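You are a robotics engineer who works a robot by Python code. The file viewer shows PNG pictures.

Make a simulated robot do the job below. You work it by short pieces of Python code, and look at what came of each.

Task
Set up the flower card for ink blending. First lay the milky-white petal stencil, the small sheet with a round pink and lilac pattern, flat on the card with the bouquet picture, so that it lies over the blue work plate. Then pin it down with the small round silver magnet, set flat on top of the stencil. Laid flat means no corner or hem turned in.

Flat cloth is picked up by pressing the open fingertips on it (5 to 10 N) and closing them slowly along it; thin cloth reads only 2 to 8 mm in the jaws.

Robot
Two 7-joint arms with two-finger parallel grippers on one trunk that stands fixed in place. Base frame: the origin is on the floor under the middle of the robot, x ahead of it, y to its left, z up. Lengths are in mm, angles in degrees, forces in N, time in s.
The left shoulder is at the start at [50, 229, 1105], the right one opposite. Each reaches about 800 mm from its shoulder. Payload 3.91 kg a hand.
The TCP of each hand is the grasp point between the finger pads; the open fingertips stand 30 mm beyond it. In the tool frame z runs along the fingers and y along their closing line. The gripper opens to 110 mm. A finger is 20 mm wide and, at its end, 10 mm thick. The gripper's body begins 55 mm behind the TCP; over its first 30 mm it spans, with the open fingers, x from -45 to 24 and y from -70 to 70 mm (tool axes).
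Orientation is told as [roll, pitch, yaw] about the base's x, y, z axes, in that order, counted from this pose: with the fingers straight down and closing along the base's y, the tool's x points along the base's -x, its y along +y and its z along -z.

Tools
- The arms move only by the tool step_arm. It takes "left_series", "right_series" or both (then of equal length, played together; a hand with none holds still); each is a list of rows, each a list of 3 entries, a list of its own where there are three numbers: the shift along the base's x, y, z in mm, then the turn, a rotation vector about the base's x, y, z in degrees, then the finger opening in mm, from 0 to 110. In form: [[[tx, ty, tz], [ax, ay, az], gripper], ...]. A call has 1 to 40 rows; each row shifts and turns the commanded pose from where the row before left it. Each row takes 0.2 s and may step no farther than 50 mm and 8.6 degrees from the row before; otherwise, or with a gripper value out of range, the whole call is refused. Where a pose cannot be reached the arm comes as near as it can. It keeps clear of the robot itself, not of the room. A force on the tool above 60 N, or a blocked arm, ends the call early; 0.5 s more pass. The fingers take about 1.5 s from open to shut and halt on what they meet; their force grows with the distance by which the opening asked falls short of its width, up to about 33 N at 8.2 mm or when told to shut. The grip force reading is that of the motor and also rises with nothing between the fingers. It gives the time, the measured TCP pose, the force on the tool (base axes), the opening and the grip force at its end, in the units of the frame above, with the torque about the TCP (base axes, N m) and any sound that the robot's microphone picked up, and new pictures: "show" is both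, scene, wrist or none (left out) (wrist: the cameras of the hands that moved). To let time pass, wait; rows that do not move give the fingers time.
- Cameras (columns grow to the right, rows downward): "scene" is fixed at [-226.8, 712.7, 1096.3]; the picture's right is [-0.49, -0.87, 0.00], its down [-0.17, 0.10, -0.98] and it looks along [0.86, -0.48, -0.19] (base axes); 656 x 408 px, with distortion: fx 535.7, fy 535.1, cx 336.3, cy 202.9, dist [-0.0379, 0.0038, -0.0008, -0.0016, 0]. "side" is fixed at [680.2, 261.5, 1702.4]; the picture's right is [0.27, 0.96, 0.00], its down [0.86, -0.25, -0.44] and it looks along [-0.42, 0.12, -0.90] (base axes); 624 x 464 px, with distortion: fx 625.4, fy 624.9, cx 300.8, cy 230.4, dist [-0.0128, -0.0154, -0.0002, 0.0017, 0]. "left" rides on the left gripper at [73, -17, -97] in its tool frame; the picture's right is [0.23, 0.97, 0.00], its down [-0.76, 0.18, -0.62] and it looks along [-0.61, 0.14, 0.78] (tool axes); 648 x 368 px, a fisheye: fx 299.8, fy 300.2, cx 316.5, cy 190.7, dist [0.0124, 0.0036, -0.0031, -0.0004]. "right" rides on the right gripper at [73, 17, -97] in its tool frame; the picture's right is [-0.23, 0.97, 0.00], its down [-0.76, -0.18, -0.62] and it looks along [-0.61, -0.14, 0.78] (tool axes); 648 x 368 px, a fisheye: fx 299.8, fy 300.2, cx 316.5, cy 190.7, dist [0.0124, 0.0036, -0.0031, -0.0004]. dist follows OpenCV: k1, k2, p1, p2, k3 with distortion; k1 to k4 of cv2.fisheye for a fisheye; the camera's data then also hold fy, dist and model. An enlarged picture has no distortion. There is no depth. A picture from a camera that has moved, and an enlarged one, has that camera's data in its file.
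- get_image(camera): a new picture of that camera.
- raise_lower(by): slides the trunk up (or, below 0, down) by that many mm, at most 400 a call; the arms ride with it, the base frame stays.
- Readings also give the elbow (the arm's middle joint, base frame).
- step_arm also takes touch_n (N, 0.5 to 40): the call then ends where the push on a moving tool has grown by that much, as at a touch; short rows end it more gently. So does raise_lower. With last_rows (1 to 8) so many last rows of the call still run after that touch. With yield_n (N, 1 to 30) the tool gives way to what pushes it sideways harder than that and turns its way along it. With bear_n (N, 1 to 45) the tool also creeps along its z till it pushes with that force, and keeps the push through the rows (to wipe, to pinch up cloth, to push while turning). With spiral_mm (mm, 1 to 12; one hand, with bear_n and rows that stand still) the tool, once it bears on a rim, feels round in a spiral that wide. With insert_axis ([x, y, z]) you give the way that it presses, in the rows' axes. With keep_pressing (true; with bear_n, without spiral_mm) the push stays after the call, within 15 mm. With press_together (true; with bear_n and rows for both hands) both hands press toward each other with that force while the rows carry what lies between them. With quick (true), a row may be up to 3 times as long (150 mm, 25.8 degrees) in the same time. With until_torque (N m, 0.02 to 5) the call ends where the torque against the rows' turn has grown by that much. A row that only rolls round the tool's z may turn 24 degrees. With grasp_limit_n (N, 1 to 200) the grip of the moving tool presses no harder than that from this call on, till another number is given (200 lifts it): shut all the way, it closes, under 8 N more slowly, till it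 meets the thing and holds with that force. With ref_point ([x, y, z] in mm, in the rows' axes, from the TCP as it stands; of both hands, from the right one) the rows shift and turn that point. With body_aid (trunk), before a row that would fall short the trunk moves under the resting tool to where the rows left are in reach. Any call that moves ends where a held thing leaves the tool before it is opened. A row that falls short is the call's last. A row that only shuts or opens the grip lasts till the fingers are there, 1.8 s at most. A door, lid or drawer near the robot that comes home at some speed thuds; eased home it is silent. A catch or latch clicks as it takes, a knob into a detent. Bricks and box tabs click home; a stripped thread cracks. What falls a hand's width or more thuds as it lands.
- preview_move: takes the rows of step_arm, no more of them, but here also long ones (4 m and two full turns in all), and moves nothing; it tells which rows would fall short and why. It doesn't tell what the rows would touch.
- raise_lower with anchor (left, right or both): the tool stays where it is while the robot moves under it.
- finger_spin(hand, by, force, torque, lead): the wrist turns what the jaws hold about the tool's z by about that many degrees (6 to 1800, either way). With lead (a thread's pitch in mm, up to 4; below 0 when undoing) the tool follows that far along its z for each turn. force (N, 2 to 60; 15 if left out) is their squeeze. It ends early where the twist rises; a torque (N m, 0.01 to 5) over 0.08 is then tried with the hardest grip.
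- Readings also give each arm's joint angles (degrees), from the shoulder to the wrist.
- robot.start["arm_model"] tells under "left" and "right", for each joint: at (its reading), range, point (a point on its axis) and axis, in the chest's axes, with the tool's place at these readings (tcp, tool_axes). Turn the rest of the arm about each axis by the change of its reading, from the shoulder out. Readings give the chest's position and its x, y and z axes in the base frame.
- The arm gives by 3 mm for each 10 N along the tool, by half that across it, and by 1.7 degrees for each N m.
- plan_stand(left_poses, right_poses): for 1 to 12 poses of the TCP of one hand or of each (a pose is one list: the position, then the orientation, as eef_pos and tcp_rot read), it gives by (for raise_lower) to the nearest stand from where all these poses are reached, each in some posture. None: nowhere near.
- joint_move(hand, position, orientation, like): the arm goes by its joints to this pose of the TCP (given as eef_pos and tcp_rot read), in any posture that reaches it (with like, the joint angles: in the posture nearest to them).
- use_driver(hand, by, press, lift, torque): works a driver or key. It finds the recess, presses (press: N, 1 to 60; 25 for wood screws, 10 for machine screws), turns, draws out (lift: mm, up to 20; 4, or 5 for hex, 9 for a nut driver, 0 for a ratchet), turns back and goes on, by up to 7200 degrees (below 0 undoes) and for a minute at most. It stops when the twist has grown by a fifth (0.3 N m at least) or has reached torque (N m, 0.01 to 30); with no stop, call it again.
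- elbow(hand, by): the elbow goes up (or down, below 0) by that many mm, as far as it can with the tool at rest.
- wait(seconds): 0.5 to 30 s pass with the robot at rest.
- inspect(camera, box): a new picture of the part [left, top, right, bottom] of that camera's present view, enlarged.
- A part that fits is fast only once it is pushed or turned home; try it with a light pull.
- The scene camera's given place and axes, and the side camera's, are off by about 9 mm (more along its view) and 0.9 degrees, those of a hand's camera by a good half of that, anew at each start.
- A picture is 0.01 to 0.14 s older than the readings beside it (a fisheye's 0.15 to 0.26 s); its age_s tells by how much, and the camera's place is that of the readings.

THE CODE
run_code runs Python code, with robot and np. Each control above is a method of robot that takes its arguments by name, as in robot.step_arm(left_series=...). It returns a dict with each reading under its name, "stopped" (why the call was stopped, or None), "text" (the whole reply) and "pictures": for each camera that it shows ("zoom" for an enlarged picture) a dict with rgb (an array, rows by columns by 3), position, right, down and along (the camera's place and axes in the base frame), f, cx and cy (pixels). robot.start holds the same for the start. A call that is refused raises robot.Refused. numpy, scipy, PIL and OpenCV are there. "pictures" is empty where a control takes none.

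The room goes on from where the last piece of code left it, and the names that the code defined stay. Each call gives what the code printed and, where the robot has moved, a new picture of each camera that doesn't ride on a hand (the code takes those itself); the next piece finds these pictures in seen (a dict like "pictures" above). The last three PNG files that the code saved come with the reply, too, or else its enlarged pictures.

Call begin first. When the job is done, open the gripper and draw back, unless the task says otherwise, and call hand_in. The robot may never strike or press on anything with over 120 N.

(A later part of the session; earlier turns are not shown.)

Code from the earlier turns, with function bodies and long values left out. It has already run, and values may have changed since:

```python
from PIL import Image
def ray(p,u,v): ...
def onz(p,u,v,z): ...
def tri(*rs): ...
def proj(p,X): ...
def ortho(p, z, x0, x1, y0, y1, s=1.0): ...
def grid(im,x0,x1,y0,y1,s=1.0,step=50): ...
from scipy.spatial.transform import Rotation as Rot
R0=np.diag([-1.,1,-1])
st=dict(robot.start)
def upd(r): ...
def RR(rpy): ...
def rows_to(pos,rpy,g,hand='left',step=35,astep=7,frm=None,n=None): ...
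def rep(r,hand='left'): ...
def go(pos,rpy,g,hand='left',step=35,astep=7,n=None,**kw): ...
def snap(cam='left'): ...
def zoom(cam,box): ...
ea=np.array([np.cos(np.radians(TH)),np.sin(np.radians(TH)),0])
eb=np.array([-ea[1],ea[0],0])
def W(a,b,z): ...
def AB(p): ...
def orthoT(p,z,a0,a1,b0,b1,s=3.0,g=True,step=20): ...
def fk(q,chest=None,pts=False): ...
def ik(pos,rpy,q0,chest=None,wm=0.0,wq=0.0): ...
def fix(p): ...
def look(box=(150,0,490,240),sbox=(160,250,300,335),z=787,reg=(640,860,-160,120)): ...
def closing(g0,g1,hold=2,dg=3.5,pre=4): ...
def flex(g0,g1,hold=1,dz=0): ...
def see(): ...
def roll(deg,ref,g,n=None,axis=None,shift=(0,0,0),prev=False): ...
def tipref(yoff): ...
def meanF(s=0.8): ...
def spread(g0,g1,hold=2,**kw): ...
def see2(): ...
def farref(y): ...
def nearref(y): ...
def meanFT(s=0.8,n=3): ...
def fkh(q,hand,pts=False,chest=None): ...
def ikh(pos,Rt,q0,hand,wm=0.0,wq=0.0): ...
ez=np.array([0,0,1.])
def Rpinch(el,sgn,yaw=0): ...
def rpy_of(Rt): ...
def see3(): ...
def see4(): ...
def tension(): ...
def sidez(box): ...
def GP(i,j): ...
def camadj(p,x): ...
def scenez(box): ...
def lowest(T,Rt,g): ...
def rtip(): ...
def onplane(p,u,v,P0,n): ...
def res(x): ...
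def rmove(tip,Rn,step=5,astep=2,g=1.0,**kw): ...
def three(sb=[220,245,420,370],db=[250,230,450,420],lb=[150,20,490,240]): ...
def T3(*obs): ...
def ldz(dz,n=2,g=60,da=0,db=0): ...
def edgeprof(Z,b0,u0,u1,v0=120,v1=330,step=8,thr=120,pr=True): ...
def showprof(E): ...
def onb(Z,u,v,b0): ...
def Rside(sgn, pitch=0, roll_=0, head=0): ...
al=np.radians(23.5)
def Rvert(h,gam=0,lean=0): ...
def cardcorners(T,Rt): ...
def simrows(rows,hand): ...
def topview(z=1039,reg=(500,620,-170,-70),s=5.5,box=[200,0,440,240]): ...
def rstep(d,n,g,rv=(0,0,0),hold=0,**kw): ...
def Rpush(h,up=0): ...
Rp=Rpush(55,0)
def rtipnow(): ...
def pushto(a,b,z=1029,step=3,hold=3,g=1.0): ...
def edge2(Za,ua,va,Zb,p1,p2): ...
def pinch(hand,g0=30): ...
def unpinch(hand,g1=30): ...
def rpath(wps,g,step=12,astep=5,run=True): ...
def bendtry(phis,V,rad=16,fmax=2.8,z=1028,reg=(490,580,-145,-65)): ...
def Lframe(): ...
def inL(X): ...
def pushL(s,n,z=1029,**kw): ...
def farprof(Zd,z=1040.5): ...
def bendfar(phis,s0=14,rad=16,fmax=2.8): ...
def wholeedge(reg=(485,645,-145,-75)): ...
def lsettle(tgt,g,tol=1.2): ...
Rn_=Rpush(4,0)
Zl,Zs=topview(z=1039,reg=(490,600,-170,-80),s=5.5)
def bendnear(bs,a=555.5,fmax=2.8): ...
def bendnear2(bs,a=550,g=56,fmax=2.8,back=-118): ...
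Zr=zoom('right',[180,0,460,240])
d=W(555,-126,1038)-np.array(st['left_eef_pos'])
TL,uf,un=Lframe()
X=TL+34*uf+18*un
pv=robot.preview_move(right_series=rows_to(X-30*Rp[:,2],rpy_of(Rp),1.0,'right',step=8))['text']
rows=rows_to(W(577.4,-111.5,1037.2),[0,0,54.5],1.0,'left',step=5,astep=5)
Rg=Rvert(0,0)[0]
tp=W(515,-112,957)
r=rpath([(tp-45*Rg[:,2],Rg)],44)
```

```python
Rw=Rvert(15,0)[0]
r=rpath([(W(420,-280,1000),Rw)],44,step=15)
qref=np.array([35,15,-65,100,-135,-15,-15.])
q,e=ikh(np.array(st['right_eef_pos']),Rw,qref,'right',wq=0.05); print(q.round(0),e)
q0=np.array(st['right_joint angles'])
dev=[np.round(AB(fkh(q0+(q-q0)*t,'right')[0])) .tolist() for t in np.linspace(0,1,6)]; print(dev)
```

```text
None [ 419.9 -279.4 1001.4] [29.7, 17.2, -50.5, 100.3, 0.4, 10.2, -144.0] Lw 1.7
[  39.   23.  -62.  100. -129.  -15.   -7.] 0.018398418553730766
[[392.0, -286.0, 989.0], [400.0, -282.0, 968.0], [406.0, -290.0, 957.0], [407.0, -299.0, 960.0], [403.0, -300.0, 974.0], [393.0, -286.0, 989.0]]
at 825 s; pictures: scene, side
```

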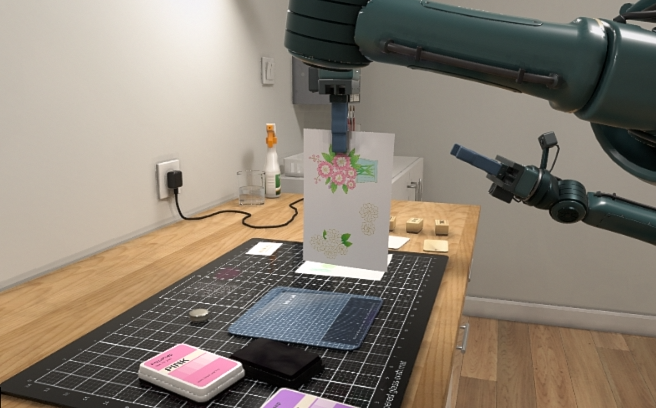

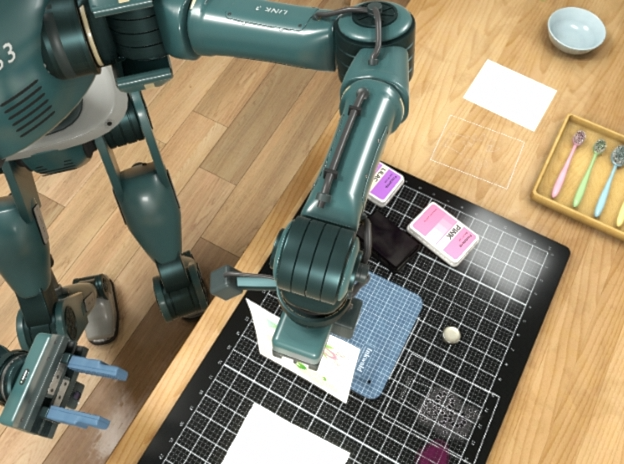

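```python
r=upd(robot.joint_move(hand='right',position=list(st['right_eef_pos']),orientation=list(st['right_tcp_rot']),like=[float(x) for x in q])); print(r['stopped'],r['right_joint angles'],AB(r['left_eef_pos']),r['left_width'])
Rg=Rvert(0,0)[0]; tp=W(515,-112,957)
r=rpath([(W(445,-190,965),Rvert(12,0)[0]),(tp-45*Rg[:,2],Rg)],44); assert r and not r['stopped']
Zr=zoom('right',[180,30,460,280]); Image.fromarray(Zr['rgb']).save('b.png')
Zs=scenez([280,100,440,290]); Image.fromarray(Zs['rgb']).save('a.png')
Zl=fix(zoom('left',[200,0,440,240])); Image.fromarray(orthoT(Zl,1039,490,600,-150,-70,s=5.5,step=10)).save('c.png')
```

```text
None [39.1, 22.9, -63.1, 100.2, -125.3, -15.7, -10.4] [ 576.8 -110.9 1036.5] 1.7
None [ 473.5 -112.6  938.4] [25.0, -6.6, -72.7, 83.8, -101.5, -32.1, -64.6] Lw 1.7
at 833 s; pictures: scene, side, b.png, a.png, c.png
```

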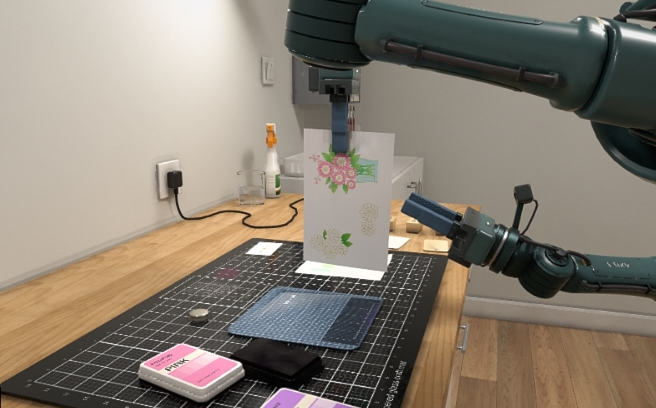

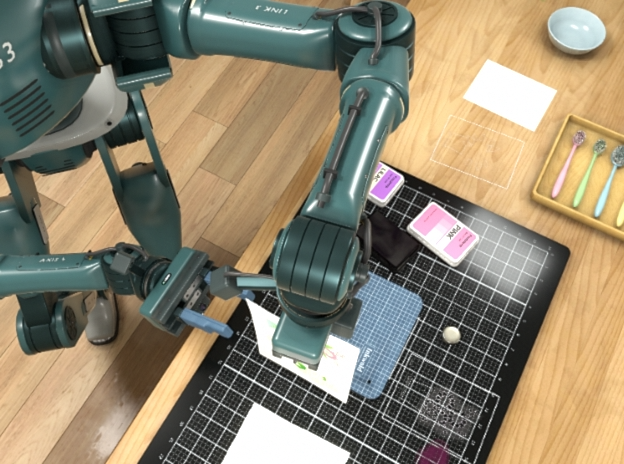

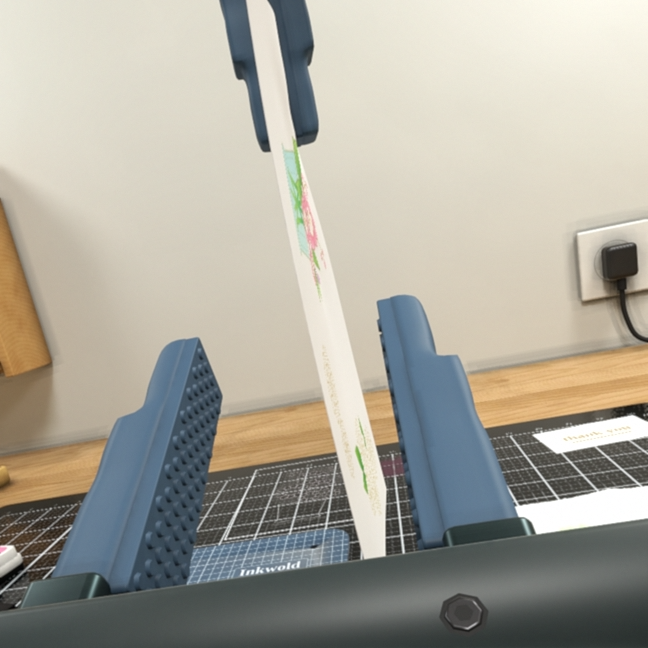

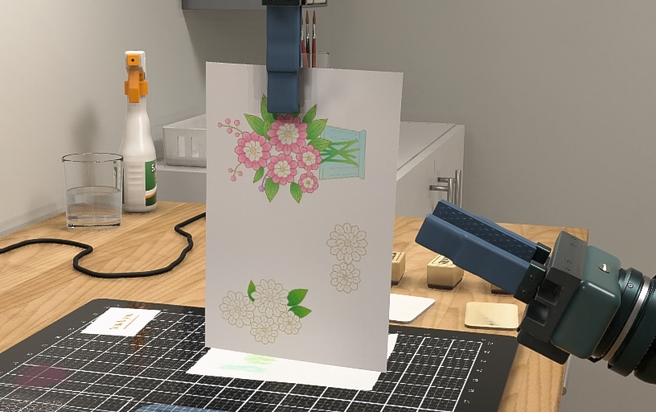

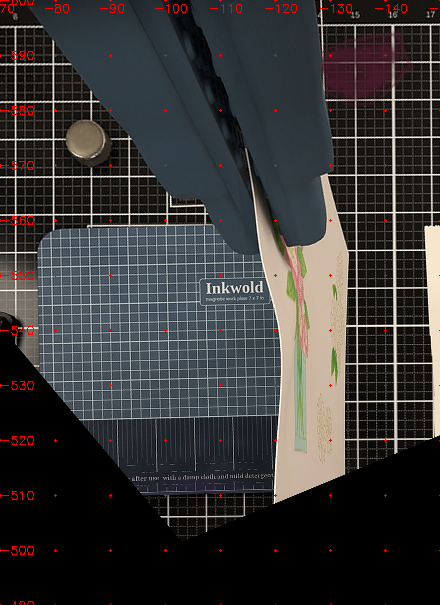

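```python
tp=W(515,-117.5,957)
r=rpath([(tp,Rg)],44,step=6); assert r and not r['stopped']
r=pinch('right',44)
assert 1.2<r['right_width']<2.5 and r['right_finger_force']>4
r=unpinch('left',40)
r=go(W(552,-108,1082),[0,0,45],60,step=8,astep=4)
Zl,Zs=wholeedge()
```

```text
None [ 514.6 -116.8  957.8] [29.7, -12.4, -70.1, 76.3, -100.0, -30.2, -63.7] Lw 1.7
t 838.8 stopped None pos [427.  261.8 946. ] rot [179.2  66.8  44.1] F [0.2 0.1 0.3] T [-0.01, 0.02, 0.01] w 1.4 gf 18.0
t 841.8 stopped None pos [ 486.3  329.4 1036.6] rot [-0.1 -0.1 54.5] F [-0.6 -0.3  0.3] T [0.01, -0.01, 0.0] w 40.1 gf 0.1
t 843.6 stopped None pos [ 466.6  313.4 1083.9] rot [-0.3  0.2 45. ] F [-0.4  0.2 -0.8] T [0.03, 0.02, -0.02] w 59.8 gf 0.1
at 844 s; pictures: scene, side, b.png, c.png, a.png
```

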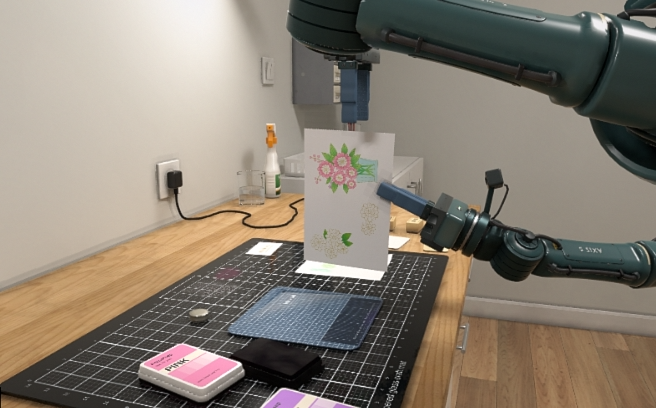

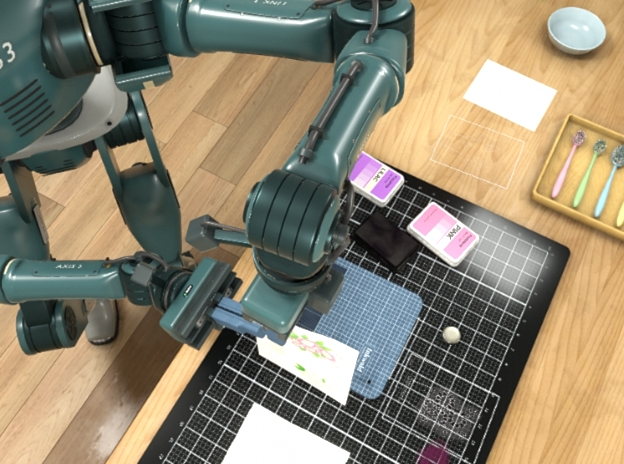

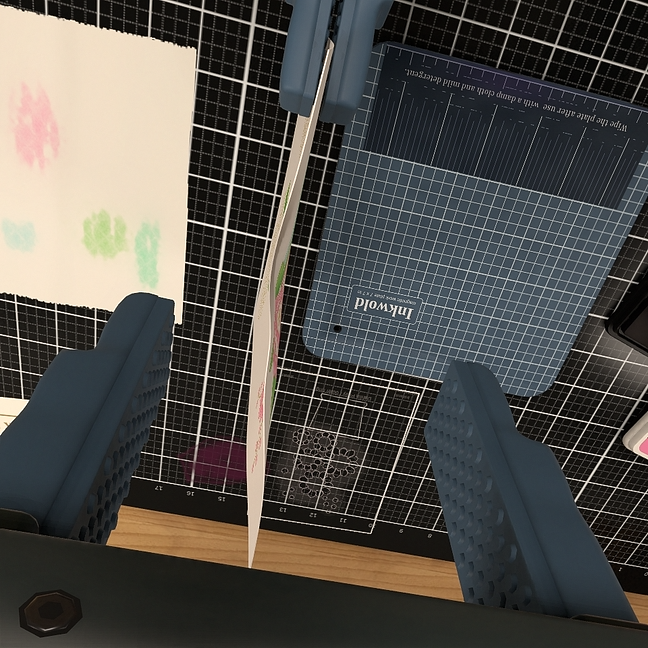

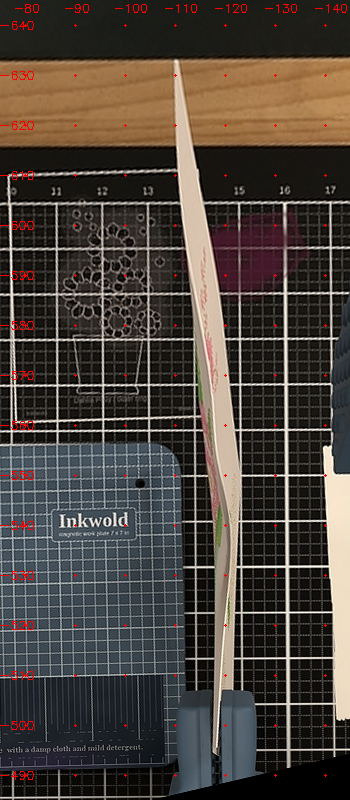

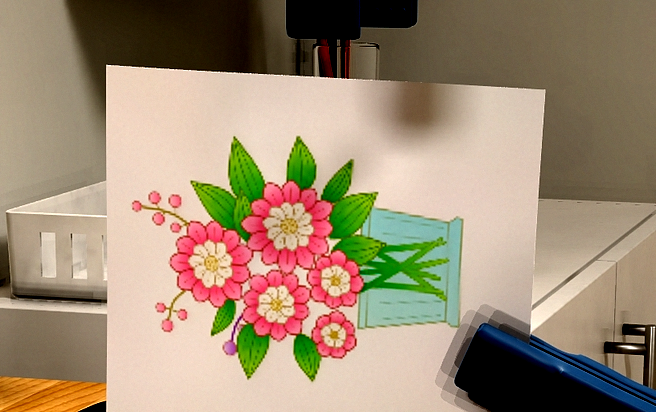

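```python
r=go(W(550.5,-118,1082),[0,0,54],30,step=8,astep=4)
r=go(W(550.5,-118,1039),[0,0,54],30,step=5)
lsettle(W(550.5,-118,1039),30)
r=pinch('left',30)
assert 1.2<r['left_width']<2.6 and r['left_finger_force']>4
r=unpinch('right',56)
Rq=RR(st['right_tcp_rot']).as_matrix()@R0
r=rstep(-45*Rq[:,2],8,56,hold=3)
print(AB(st['left_eef_pos']))
r=rpath([(W(455,-143,985),Rpush(4,10)),(W(460,-146,1028),Rn_)],70); assert r and not r['stopped']
Zl,Zs=topview(z=1039,reg=(470,580,-160,-80),s=5.5)
```

```text
t 844.7 stopped None pos [ 475.   305.3 1081.8] rot [ 0.3 -0.2 54. ] F [-0.8 -0.2 -0.6] T [-0.01, 0.01, 0.0] w 45.3 gf 0.0
t 846.9 stopped None pos [ 470.7  306.8 1037.1] rot [-0.1 -0.2 54.1] F [ 0.4 -0.1  0. ] T [0.02, 0.02, 0.0] w 30.3 gf 0.0
[ 550.6 -117.3 1039.4]
t 851.9 stopped None pos [ 472.3  306.6 1039.5] rot [ 0.  -0.2 54.1] F [ 0.2 -0.7  0.2] T [0.03, 0.03, 0.0] w 1.8 gf 6.7
t 855.3 stopped None pos [427.  261.8 945.9] rot [179.2  66.9  44.3] F [-0.4  1.  -0.3] T [0.02, 0.01, 0.02] w 56.4 gf 0.1
None tip [ 474.6 -116.7  940. ] RF [-0.3  0.2  0.3] LF [-0.3 -0.3 -0. ] Lw 1.7
[ 550.7 -117.2 1039.4]
None [ 459.6 -147.7 1027.5] [47.8, 1.4, -71.1, 111.5, -13.0, -50.6, -125.6] Lw 1.7
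at 860 s; pictures: scene, side, b.png, c.png, a.png
```

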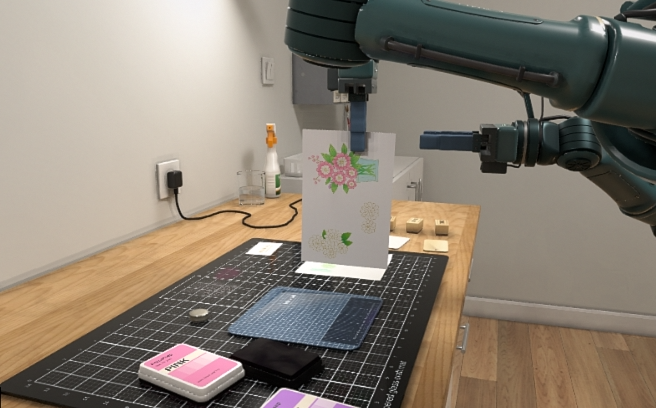

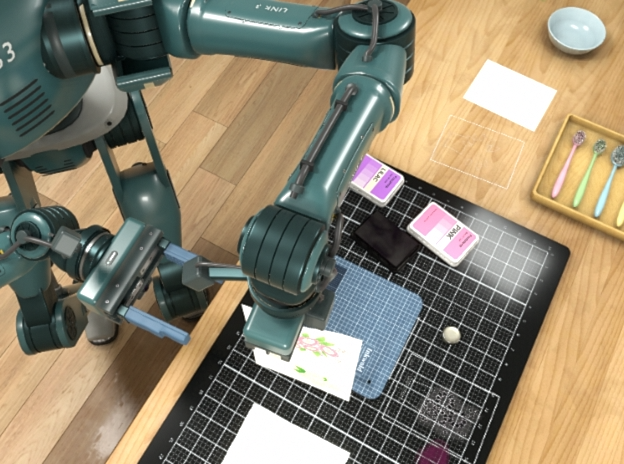

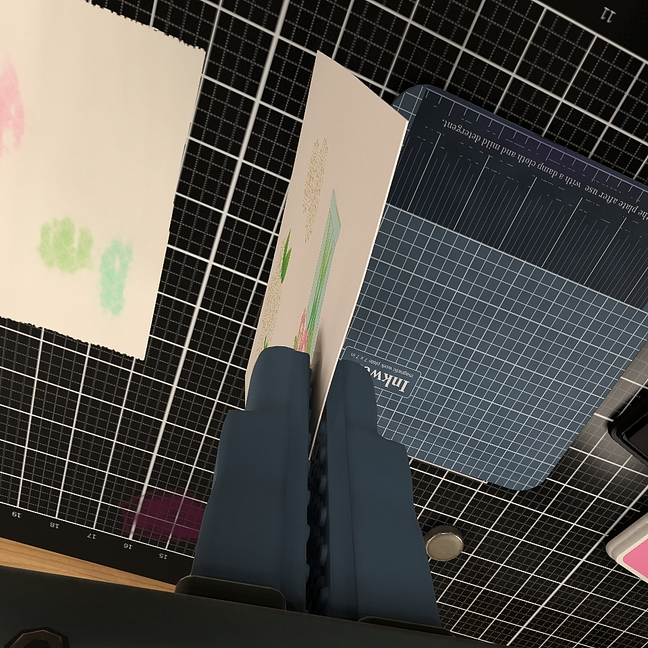

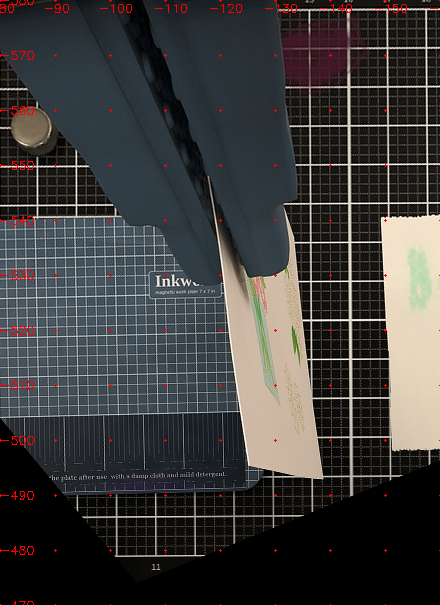

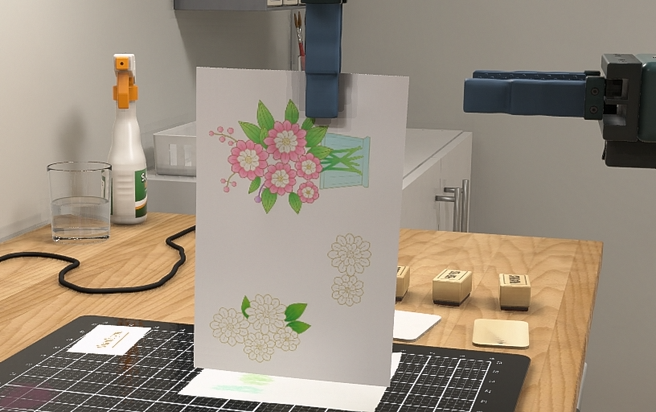

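```python
r=rpath([(W(526,-145,1028),Rn_)],70,step=7); assert r and not r['stopped']
def bendnear3(bs,a=527.5,fmax=2.6):
    for b in bs:
        r=pushto(a,b,1028,step=2.5,g=70)
        if r['stopped'] or np.linalg.norm(r['right_mean force'])>fmax: break
    Zl=fix(zoom('left',[200,0,440,240])); A=orthoT(Zl,1039,480,570,-170,-95,s=5,step=10)
    pushto(526,-146,1028,step=4,hold=5,g=70)
    Zl2=fix(zoom('left',[200,0,440,240])); B=orthoT(Zl2,1039,480,570,-170,-95,s=5,step=10)
    Image.fromarray(np.hstack([A,B])).save('c.png')
bendnear3([-154,-159,-162])
```

```text
None [ 525.9 -143.4 1029.1] [52.7, -6.4, -70.3, 95.1, -11.9, -43.4, -124.2] Lw 1.7
None tip [ 527.6 -154.3 1027.6] RF [ 0.1 -0.1  0. ] LF [ 0.2  0.3 -0.1] Lw 1.7
None tip [ 526.8 -158.4 1027.8] RF [-0.5  0.5 -0.6] LF [ 0.4 -0.5  0.5] Lw 1.8
None tip [ 527.9 -162.  1028.2] RF [-0.1  1.1 -0.2] LF [ 0.3 -1.3  0.1] Lw 1.9
None tip [ 527.1 -146.6 1028.7] RF [ 0.1 -0.2  0.1] LF [-0.3  0.1  0.2] Lw 1.7
at 869 s; pictures: scene, side, c.png
```

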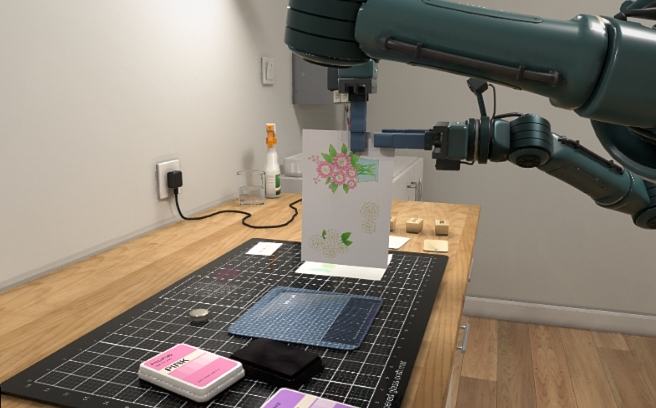

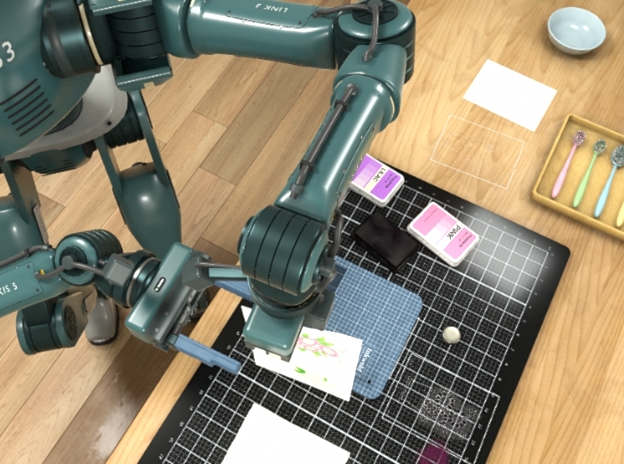

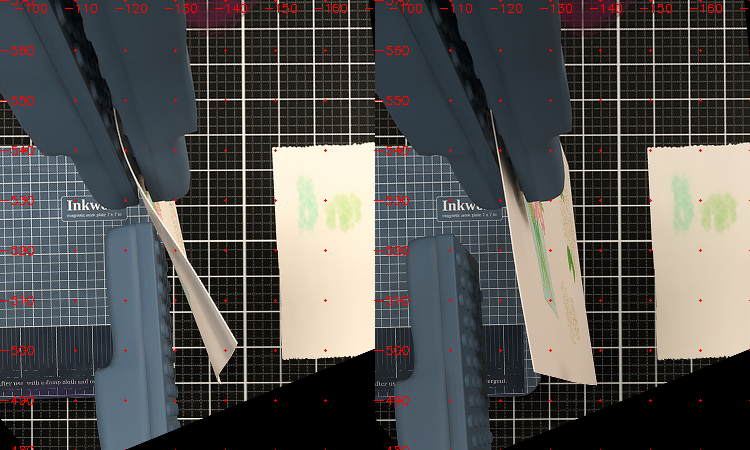

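```python
bendnear3([-157,-162,-165],a=528)
```

```text
None tip [ 525.8 -156.8 1026.8] RF [ 0.4  0.4 -0.1] LF [-0.2 -0.4 -0.2] Lw 1.7
None tip [ 528.8 -162.  1028.4] RF [-0.8  1.1 -0.8] LF [ 0.1 -1.   0.6] Lw 1.6
None tip [ 528.5 -165.2 1028.7] RF [-0.1  1.6 -0.3] LF [ 0.2 -1.4 -0.1] Lw 1.7
None tip [ 525.8 -146.1 1028. ] RF [0.1 0.1 0.1] LF [-0.   0.2 -0.2] Lw 1.6
at 875 s; pictures: scene, side, c.png
```

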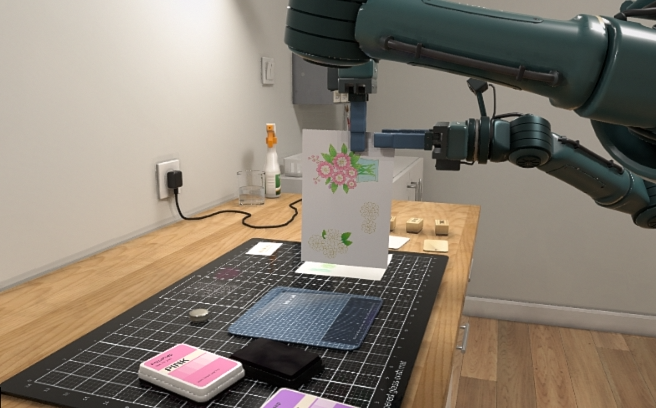

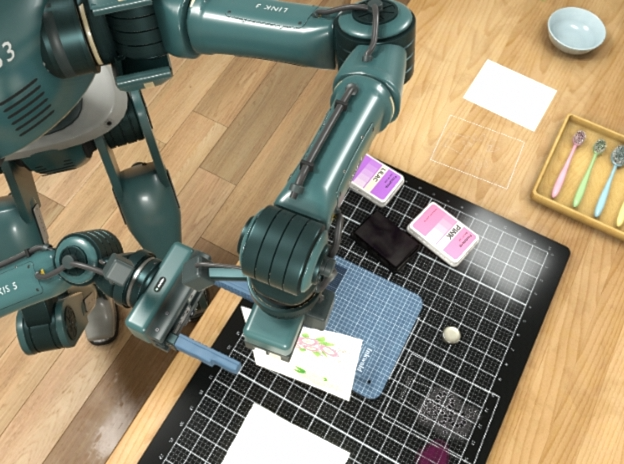

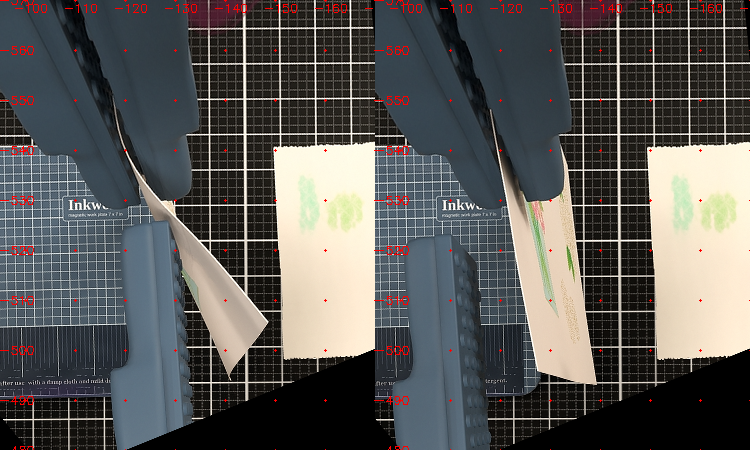

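```python
bendnear3([-158,-164,-168],a=528)
```

```text
None tip [ 528.2 -157.3 1028.3] RF [-0.2  0.1 -0. ] LF [ 0.1 -0.2 -0.1] Lw 1.6
None tip [ 528.2 -163.5 1026.3] RF [-0.2  1.2 -0.1] LF [ 0.  -1.1  0.3] Lw 1.9
None tip [ 527.2 -168.7 1028.7] RF [-0.5  1.3 -0.6] LF [ 0.3 -1.3  0.5] Lw 1.9
None tip [ 526.5 -145.9 1029.3] RF [-0.2 -0.1 -0.4] LF [ 0.2  0.2 -0.1] Lw 1.6
at 882 s; pictures: scene, side, c.png
```

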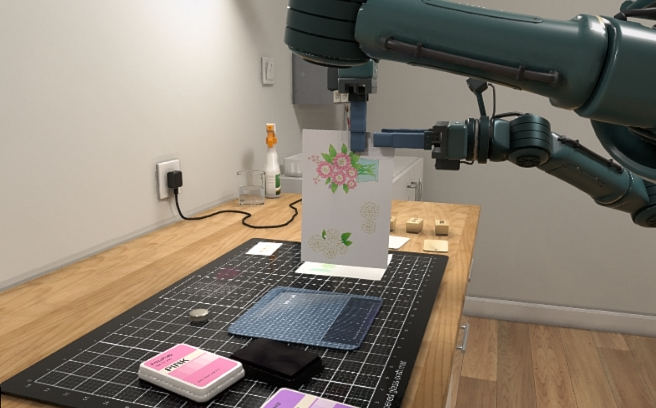

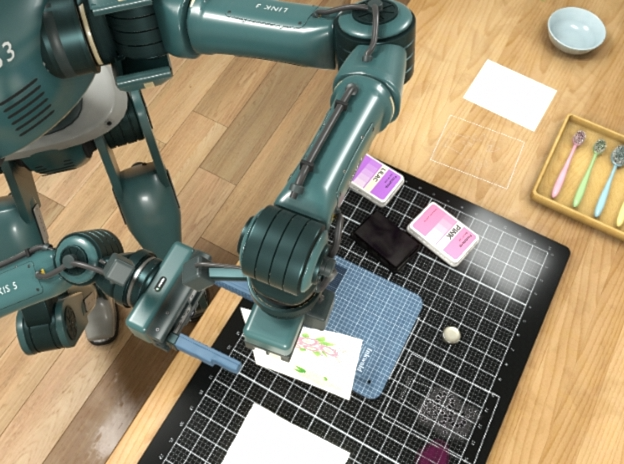

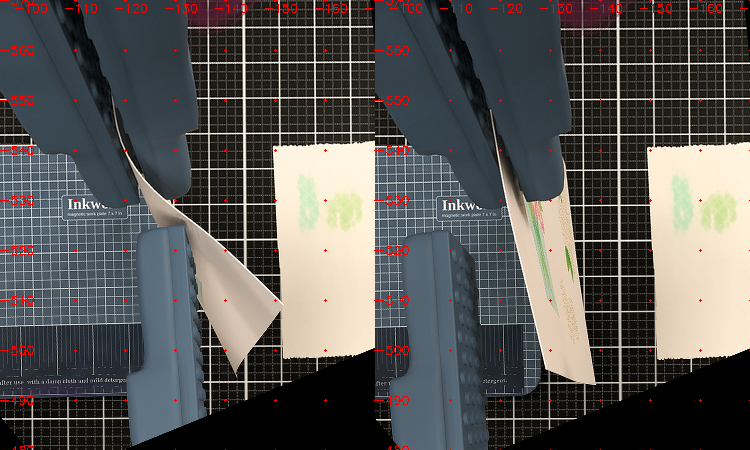

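```python
Rg=Rvert(8,0)[0]; tp=W(515,-123,957)
r=rpath([(W(460,-148,1028),Rn_)],70,step=8); assert r and not r['stopped']
r=rpath([(W(455,-143,985),Rpush(4,10)),(tp-45*Rg[:,2],Rg)],44); assert r and not r['stopped']
r=rpath([(tp,Rg)],44,step=6); assert r and not r['stopped']
Zr=zoom('right',[180,30,460,280]); Image.fromarray(Zr['rgb']).save('b.png')
Zs=scenez([280,100,440,290]); Image.fromarray(Zs['rgb']).save('a.png')
```

```text
None [ 459.1 -148.6 1026.5] [47.8, 2.1, -71.3, 111.3, -13.0, -49.3, -125.6] Lw 1.6
None [ 474.1 -128.5  937.9] [29.9, -1.7, -72.8, 84.8, -106.7, -26.8, -50.2] Lw 1.6
None [ 516.2 -122.9  959. ] [34.7, -8.3, -71.8, 76.6, -106.1, -26.0, -48.3] Lw 1.6
at 889 s; pictures: scene, side, b.png, a.png
```

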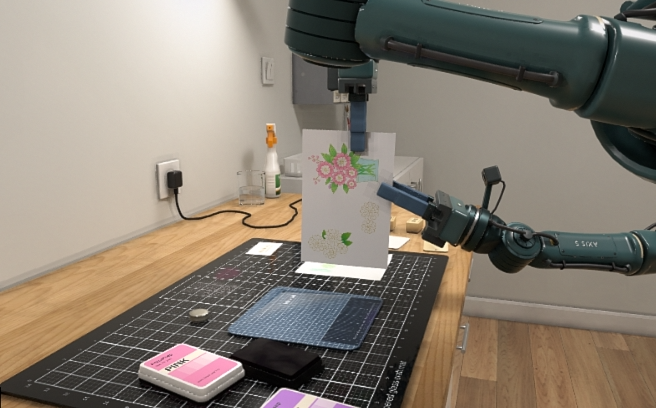

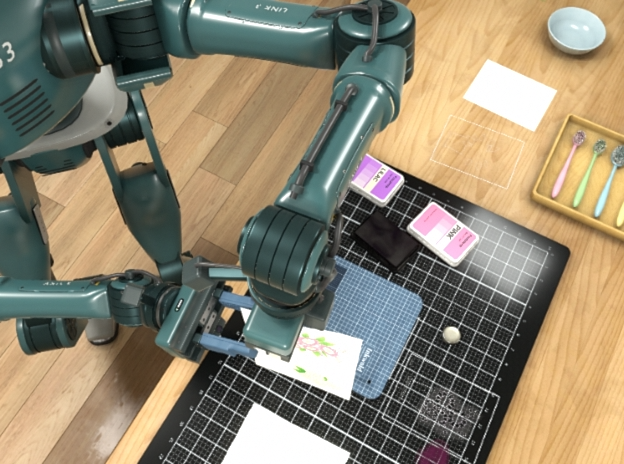

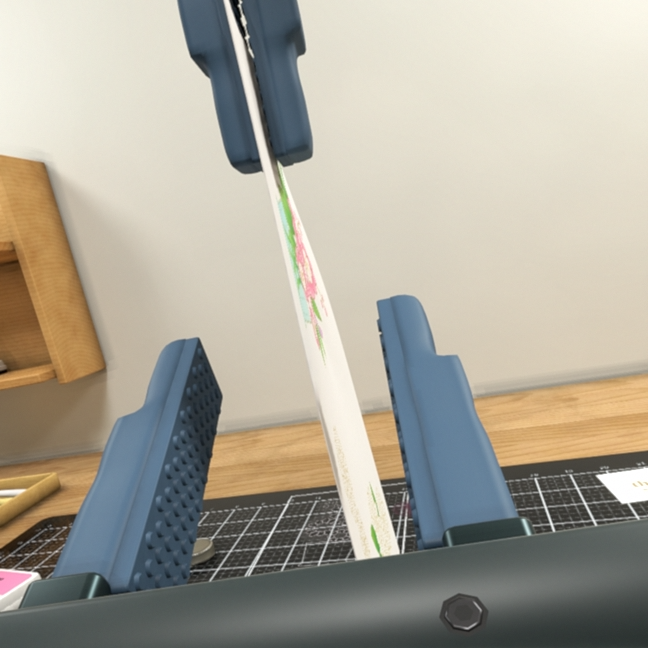

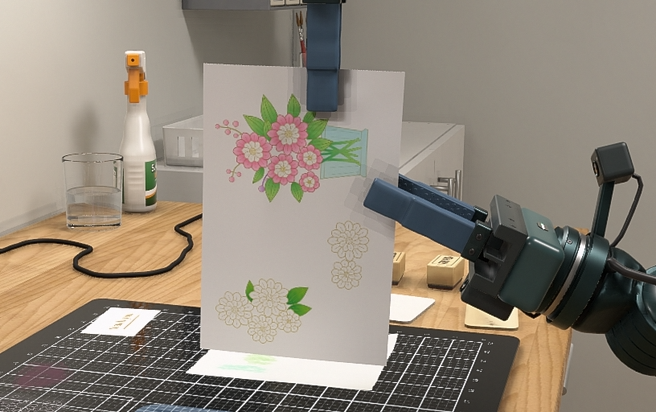

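```python
pushto(514,-125.5,957,step=2,g=44)
r=pinch('right',44)
assert 1.2<r['right_width']<2.5 and r['right_finger_force']>4
r=unpinch('left',40)
r=go(W(552,-112,1082),[0,0,52],60,step=8,astep=4)
Zl,Zs=wholeedge(reg=(485,645,-150,-80))
```

```text
None tip [ 512.6 -124.7  956. ] RF [-0.3  0.2 -0.1] LF [0.2 0.  0.2] Lw 1.6
t 894.4 stopped None pos [434.1 252.4 944. ] rot [-179.6   66.3   53.2] F [0.2 0.1 0. ] T [-0.04, 0.04, -0.01] w 1.5 gf 6.4
t 897.4 stopped None pos [ 472.5  306.4 1039.4] rot [-0.1 -0.2 54. ] F [-0.1  1.8 -0.4] T [0.0, 0.05, 0.02] w 40.4 gf 0.0
t 899.0 stopped None pos [ 469.4  310.2 1081.3] rot [-0.2  0.4 51.9] F [-0.9  0.5 -0.1] T [0.0, 0.0, 0.03] w 60.5 gf 0.0
at 899 s; pictures: scene, side, b.png, c.png, a.png
```

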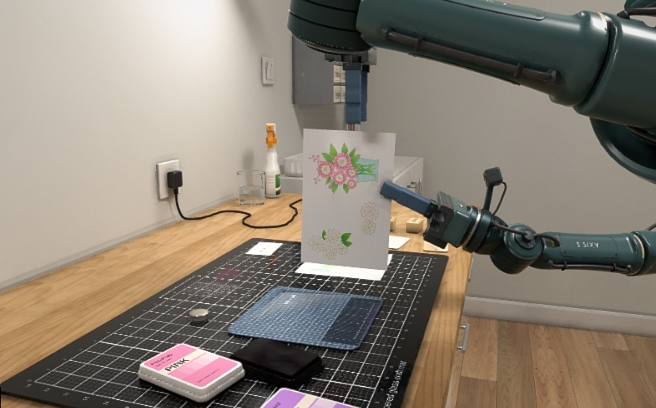

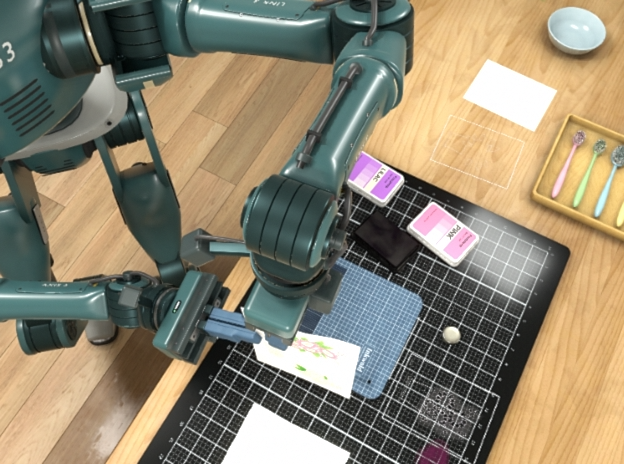

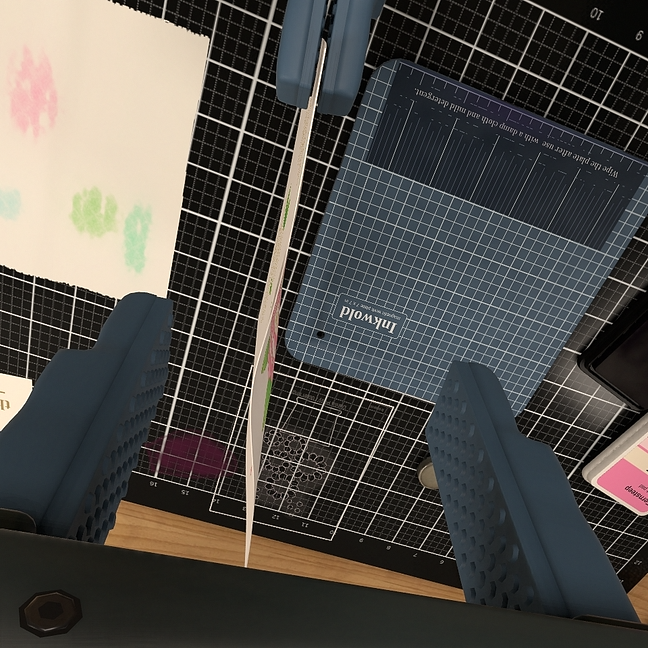

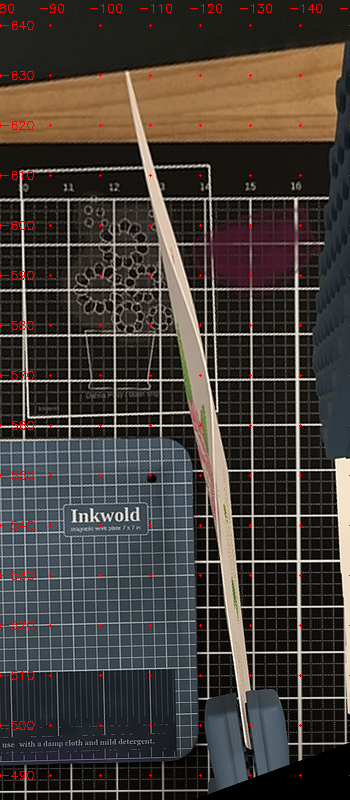

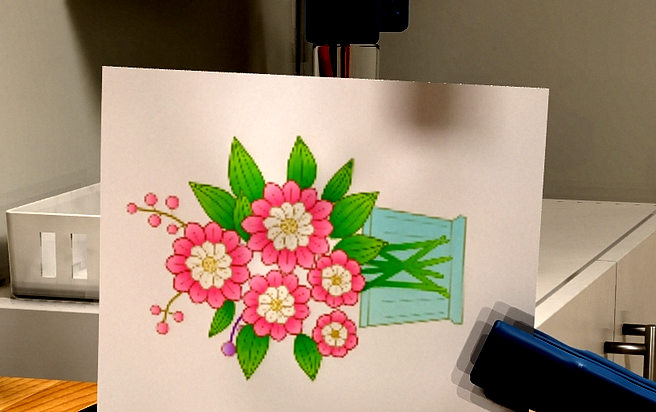

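```python
r=go(W(600,-60,1095),[0,0,46],60,step=15); assert not r['stopped']
r=go(W(680,130,1060),[0,0,46],60,step=25); assert not r['stopped']
def Rcard(yaw,pitch):
    C=np.stack([ea,eb,ez],1).astype(float)
    C=Rot.from_rotvec(eb*np.radians(pitch)).as_matrix()@C
    C=Rot.from_rotvec(ez*np.radians(yaw)).as_matrix()@C
    z=np.cos(al)*C[:,0]+np.sin(al)*C[:,1]; y=C[:,2]
    return np.stack([np.cross(y,z),y,z],1)
Rc=Rcard(1.1,20)
Tn=W(530,-130,965)-30*Rc[:,2]
rows=rows_to(Tn,rpy_of(Rc),1.0,'right',step=8,astep=2.6)
print(len(rows),'lowest corner',round(min(min(c[2] for c in cardcorners(p,R)) for p,R in simrows(rows,'right'))))
rows2=rows_to(W(538,-18,850)-30*Rc[:,2],rpy_of(Rc),1.0,'right',step=40,frm=(Tn,rpy_of(Rc)))
rowsP=rows_to(Tn,rpy_of(Rc),1.0,'right',step=30,astep=5)
pv=robot.preview_move(right_series=rowsP+rows2)['text']; print(pv)
if 'every' in pv:
    r=upd(robot.step_arm(right_series=rows)); rep(r,'right'); print(r['right_joint angles'])
```

```text
t 900.5 stopped None pos [ 468.1  382.2 1095.3] rot [ 0.3 -0.2 45.9] F [0. 1. 0.] T [0.03, 0.0, -0.03] w 60.5 gf 0.2
t 902.8 stopped None pos [ 386.4  571.8 1059.4] rot [ 0.  0. 46.] F [0.1 0.2 0.2] T [-0.02, 0.01, 0.03] w 60.5 gf 0.1
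35 lowest corner 818
every row is in reach
t 910.3 stopped None pos [459.  254.9 976.1] rot [ 71.6   7.6 -21.7] F [-0.8 -0.1 -0.2] T [0.05, 0.01, -0.02] w 1.5 gf 6.8
[54.8, -5.3, -62.9, 85.4, -134.8, 40.1, -78.0]
at 910 s; pictures: scene, side
```

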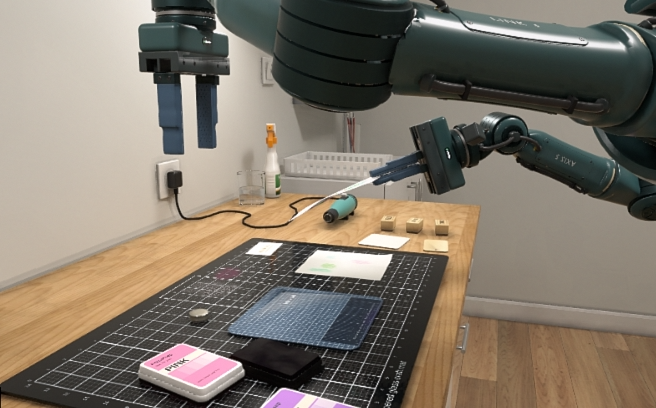

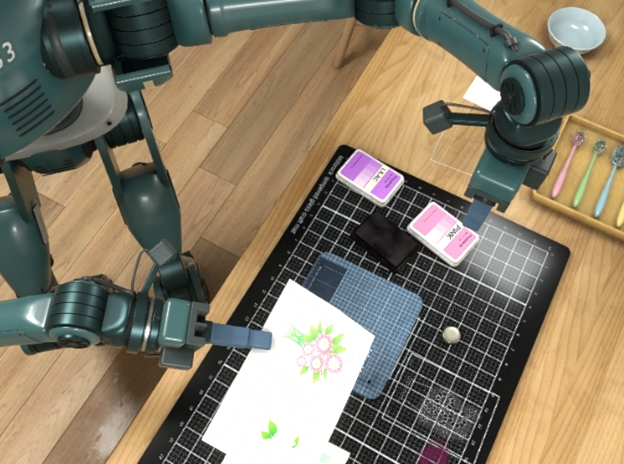

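```python
r=rmove(W(538,-16,890),Rc,step=9)
assert r and not r['stopped']
r=rmove(W(538,-15,858),Rc,step=5); print(r['right_joint angles'])
Zs=scenez([215,235,415,360]); Zd=sidez([240,230,450,450])
Image.fromarray(Zs['rgb']).save('a.png');Image.fromarray(Zd['rgb']).save('b.png')
```

```text
lowest [854.1 878.8]
t 914.4 stopped None pos [382.5 344.2 898.8] rot [ 71.7   7.7 -21.5] F [-0.4  0.6  0.3] T [0.04, -0.02, -0.04] w 1.5 gf 6.7
tip [539.5 -14.6 889.5]
lowest [822.1 846.8]
t 916.2 stopped None pos [383.8 342.6 867.2] rot [ 71.3   7.8 -21.8] F [-1.  -0.5 -0.4] T [0.04, 0.01, 0.03] w 1.5 gf 7.1
tip [539.2 -16.7 857.7]
[40.1, -18.2, -71.5, 72.0, -156.6, 29.7, -71.8]
at 916 s; pictures: scene, side, a.png, b.png
```

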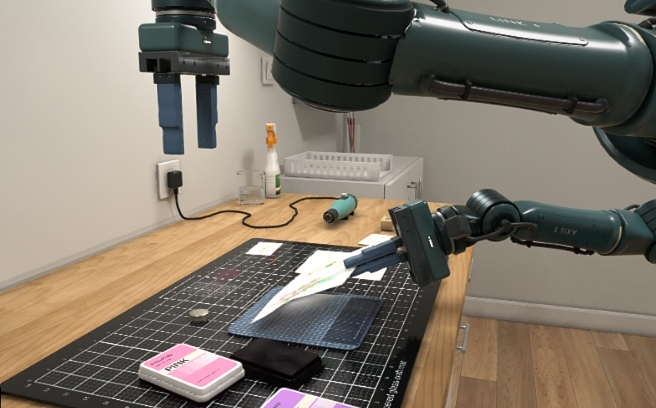

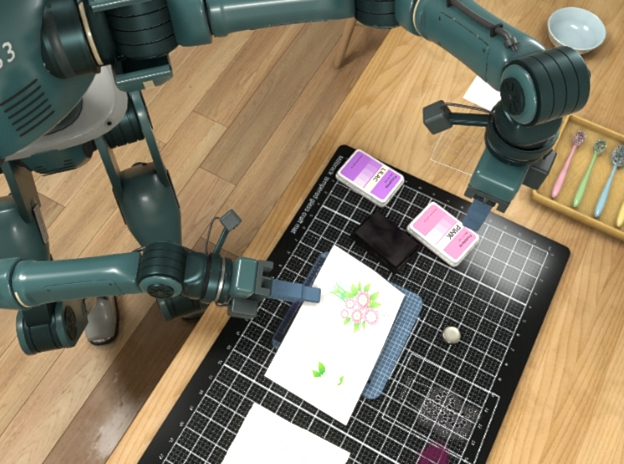

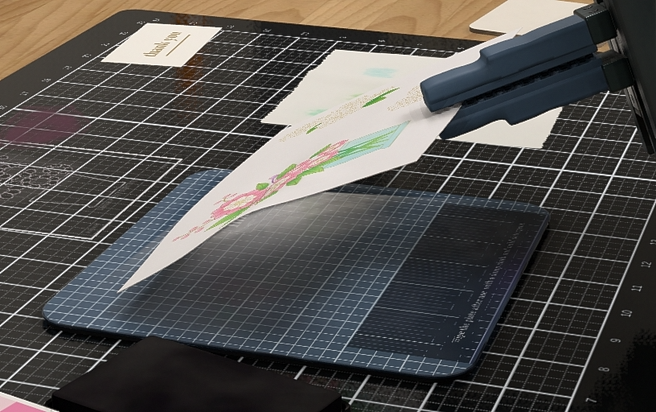

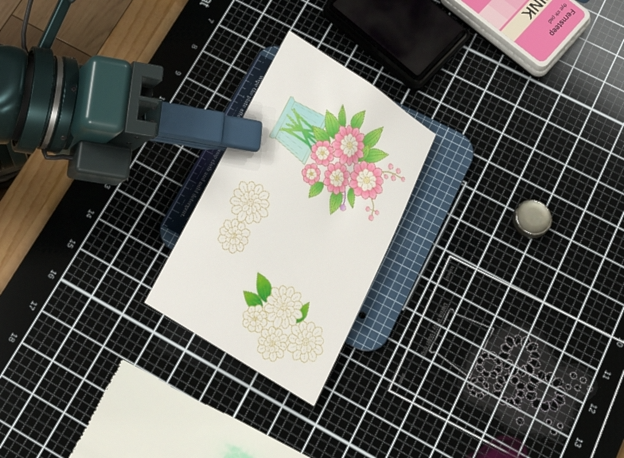

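```python
r=rmove(W(538,-15,836),Rc,step=3)
assert r and not r['stopped']
Rc2=Rcard(1.1,31)
r=rmove(W(537,-14,812),Rc2,step=2.5,astep=1.3); print(r and r['right_joint angles'])
Zs=scenez([215,235,415,360]); Zd=sidez([240,230,450,450])
Image.fromarray(Zs['rgb']).save('a.png');Image.fromarray(Zd['rgb']).save('b.png')
Image.fromarray(orthoT(Zd,791,490,700,-170,110,s=2.4,step=20)).save('c.png')
```

```text
lowest [800.1 824.8]
t 918.2 stopped None pos [379.3 342.2 845.8] rot [ 71.7   8.4 -21.5] F [-0.6 -0.7 -0.2] T [0.01, 0.02, -0.02] w 1.5 gf 6.3
tip [535.7 -13.6 836.5]
lowest [791.5 800.9]
t 920.8 stopped None pos [382.7 346.  825.5] rot [ 60.9  11.4 -23.7] F [-0.6  0.5  0.9] T [0.01, 0.02, 0.0] w 1.5 gf 6.7
tip [538.6 -13.7 811.2]
[52.3, -19.1, -85.3, 64.8, -147.6, 29.7, -56.5]
at 921 s; pictures: scene, side, a.png, b.png, c.png
```

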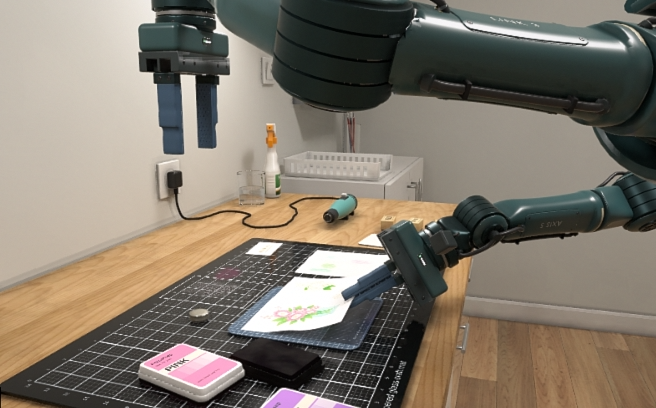

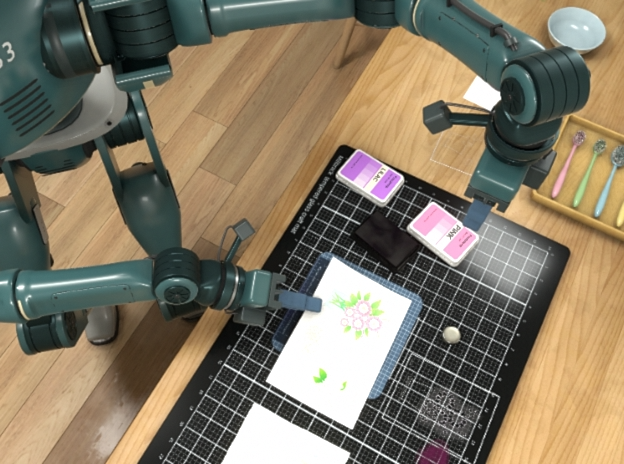

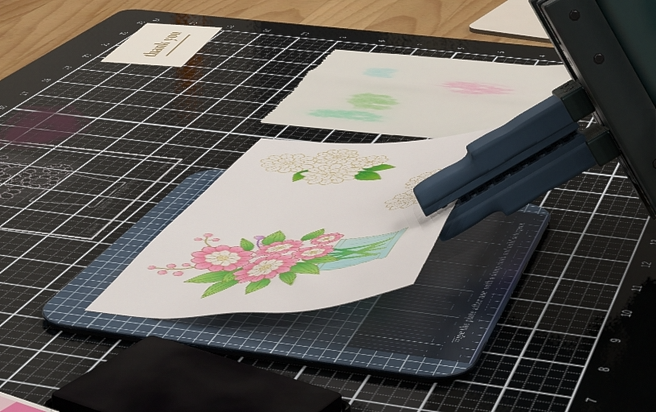

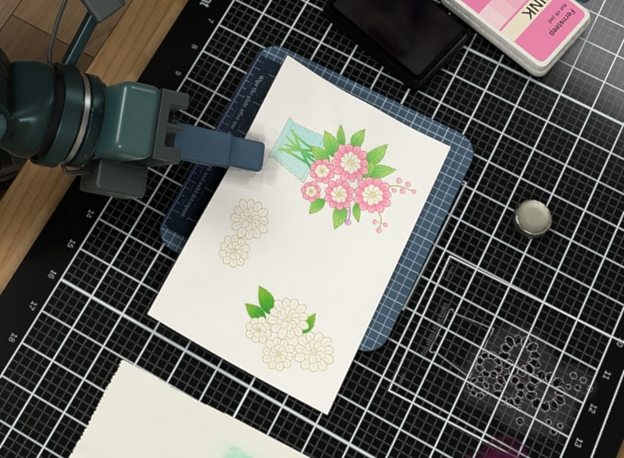

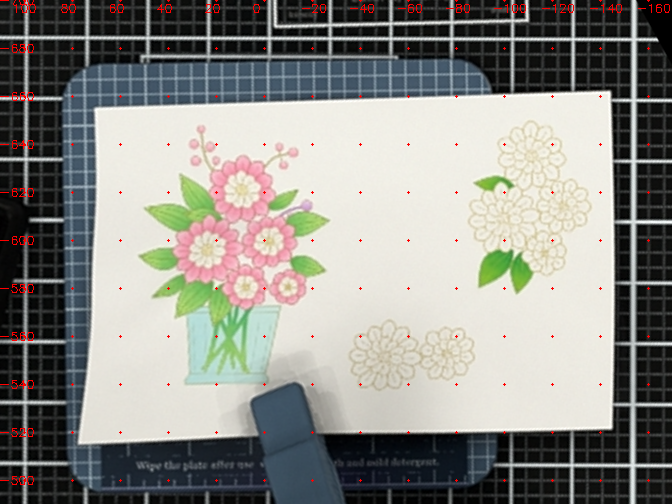

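```python
r=upd(robot.step_arm(right_series=[[[0,0,0],[0,0,0],g] for g in (4.5,4.5,8,11.5,15,15,15,15)])); rep(r,'right')
f=Rc2[:,2].copy(); f[2]=0; f/=np.linalg.norm(f)
r=rstep(-14*f+1*ez,7,15,hold=2)
r=rstep(-20*f+3*ez,8,15,hold=3)
Zs=scenez([215,235,415,360]); Zd=sidez([240,230,450,450])
Image.fromarray(Zs['rgb']).save('a.png')
Image.fromarray(orthoT(Zd,791,490,700,-170,110,s=2.4,step=20)).save('c.png')
```

```text
t 922.5 stopped None pos [382.9 345.6 825.4] rot [ 60.9  11.8 -23.8] F [-0.1  0.  -0.8] T [0.03, -0.01, -0.02] w 15.1 gf 0.1
None tip [527.  -20.1 812.4] RF [-0.1 -0.1 -0.1] LF [-0.1 -0.  -0.1] Lw 60.5
None tip [507.2 -30.5 816.5] RF [-0.   0.2  0.2] LF [-0.5 -0.2 -0.5] Lw 60.5
at 927 s; pictures: scene, side, a.png, c.png
```

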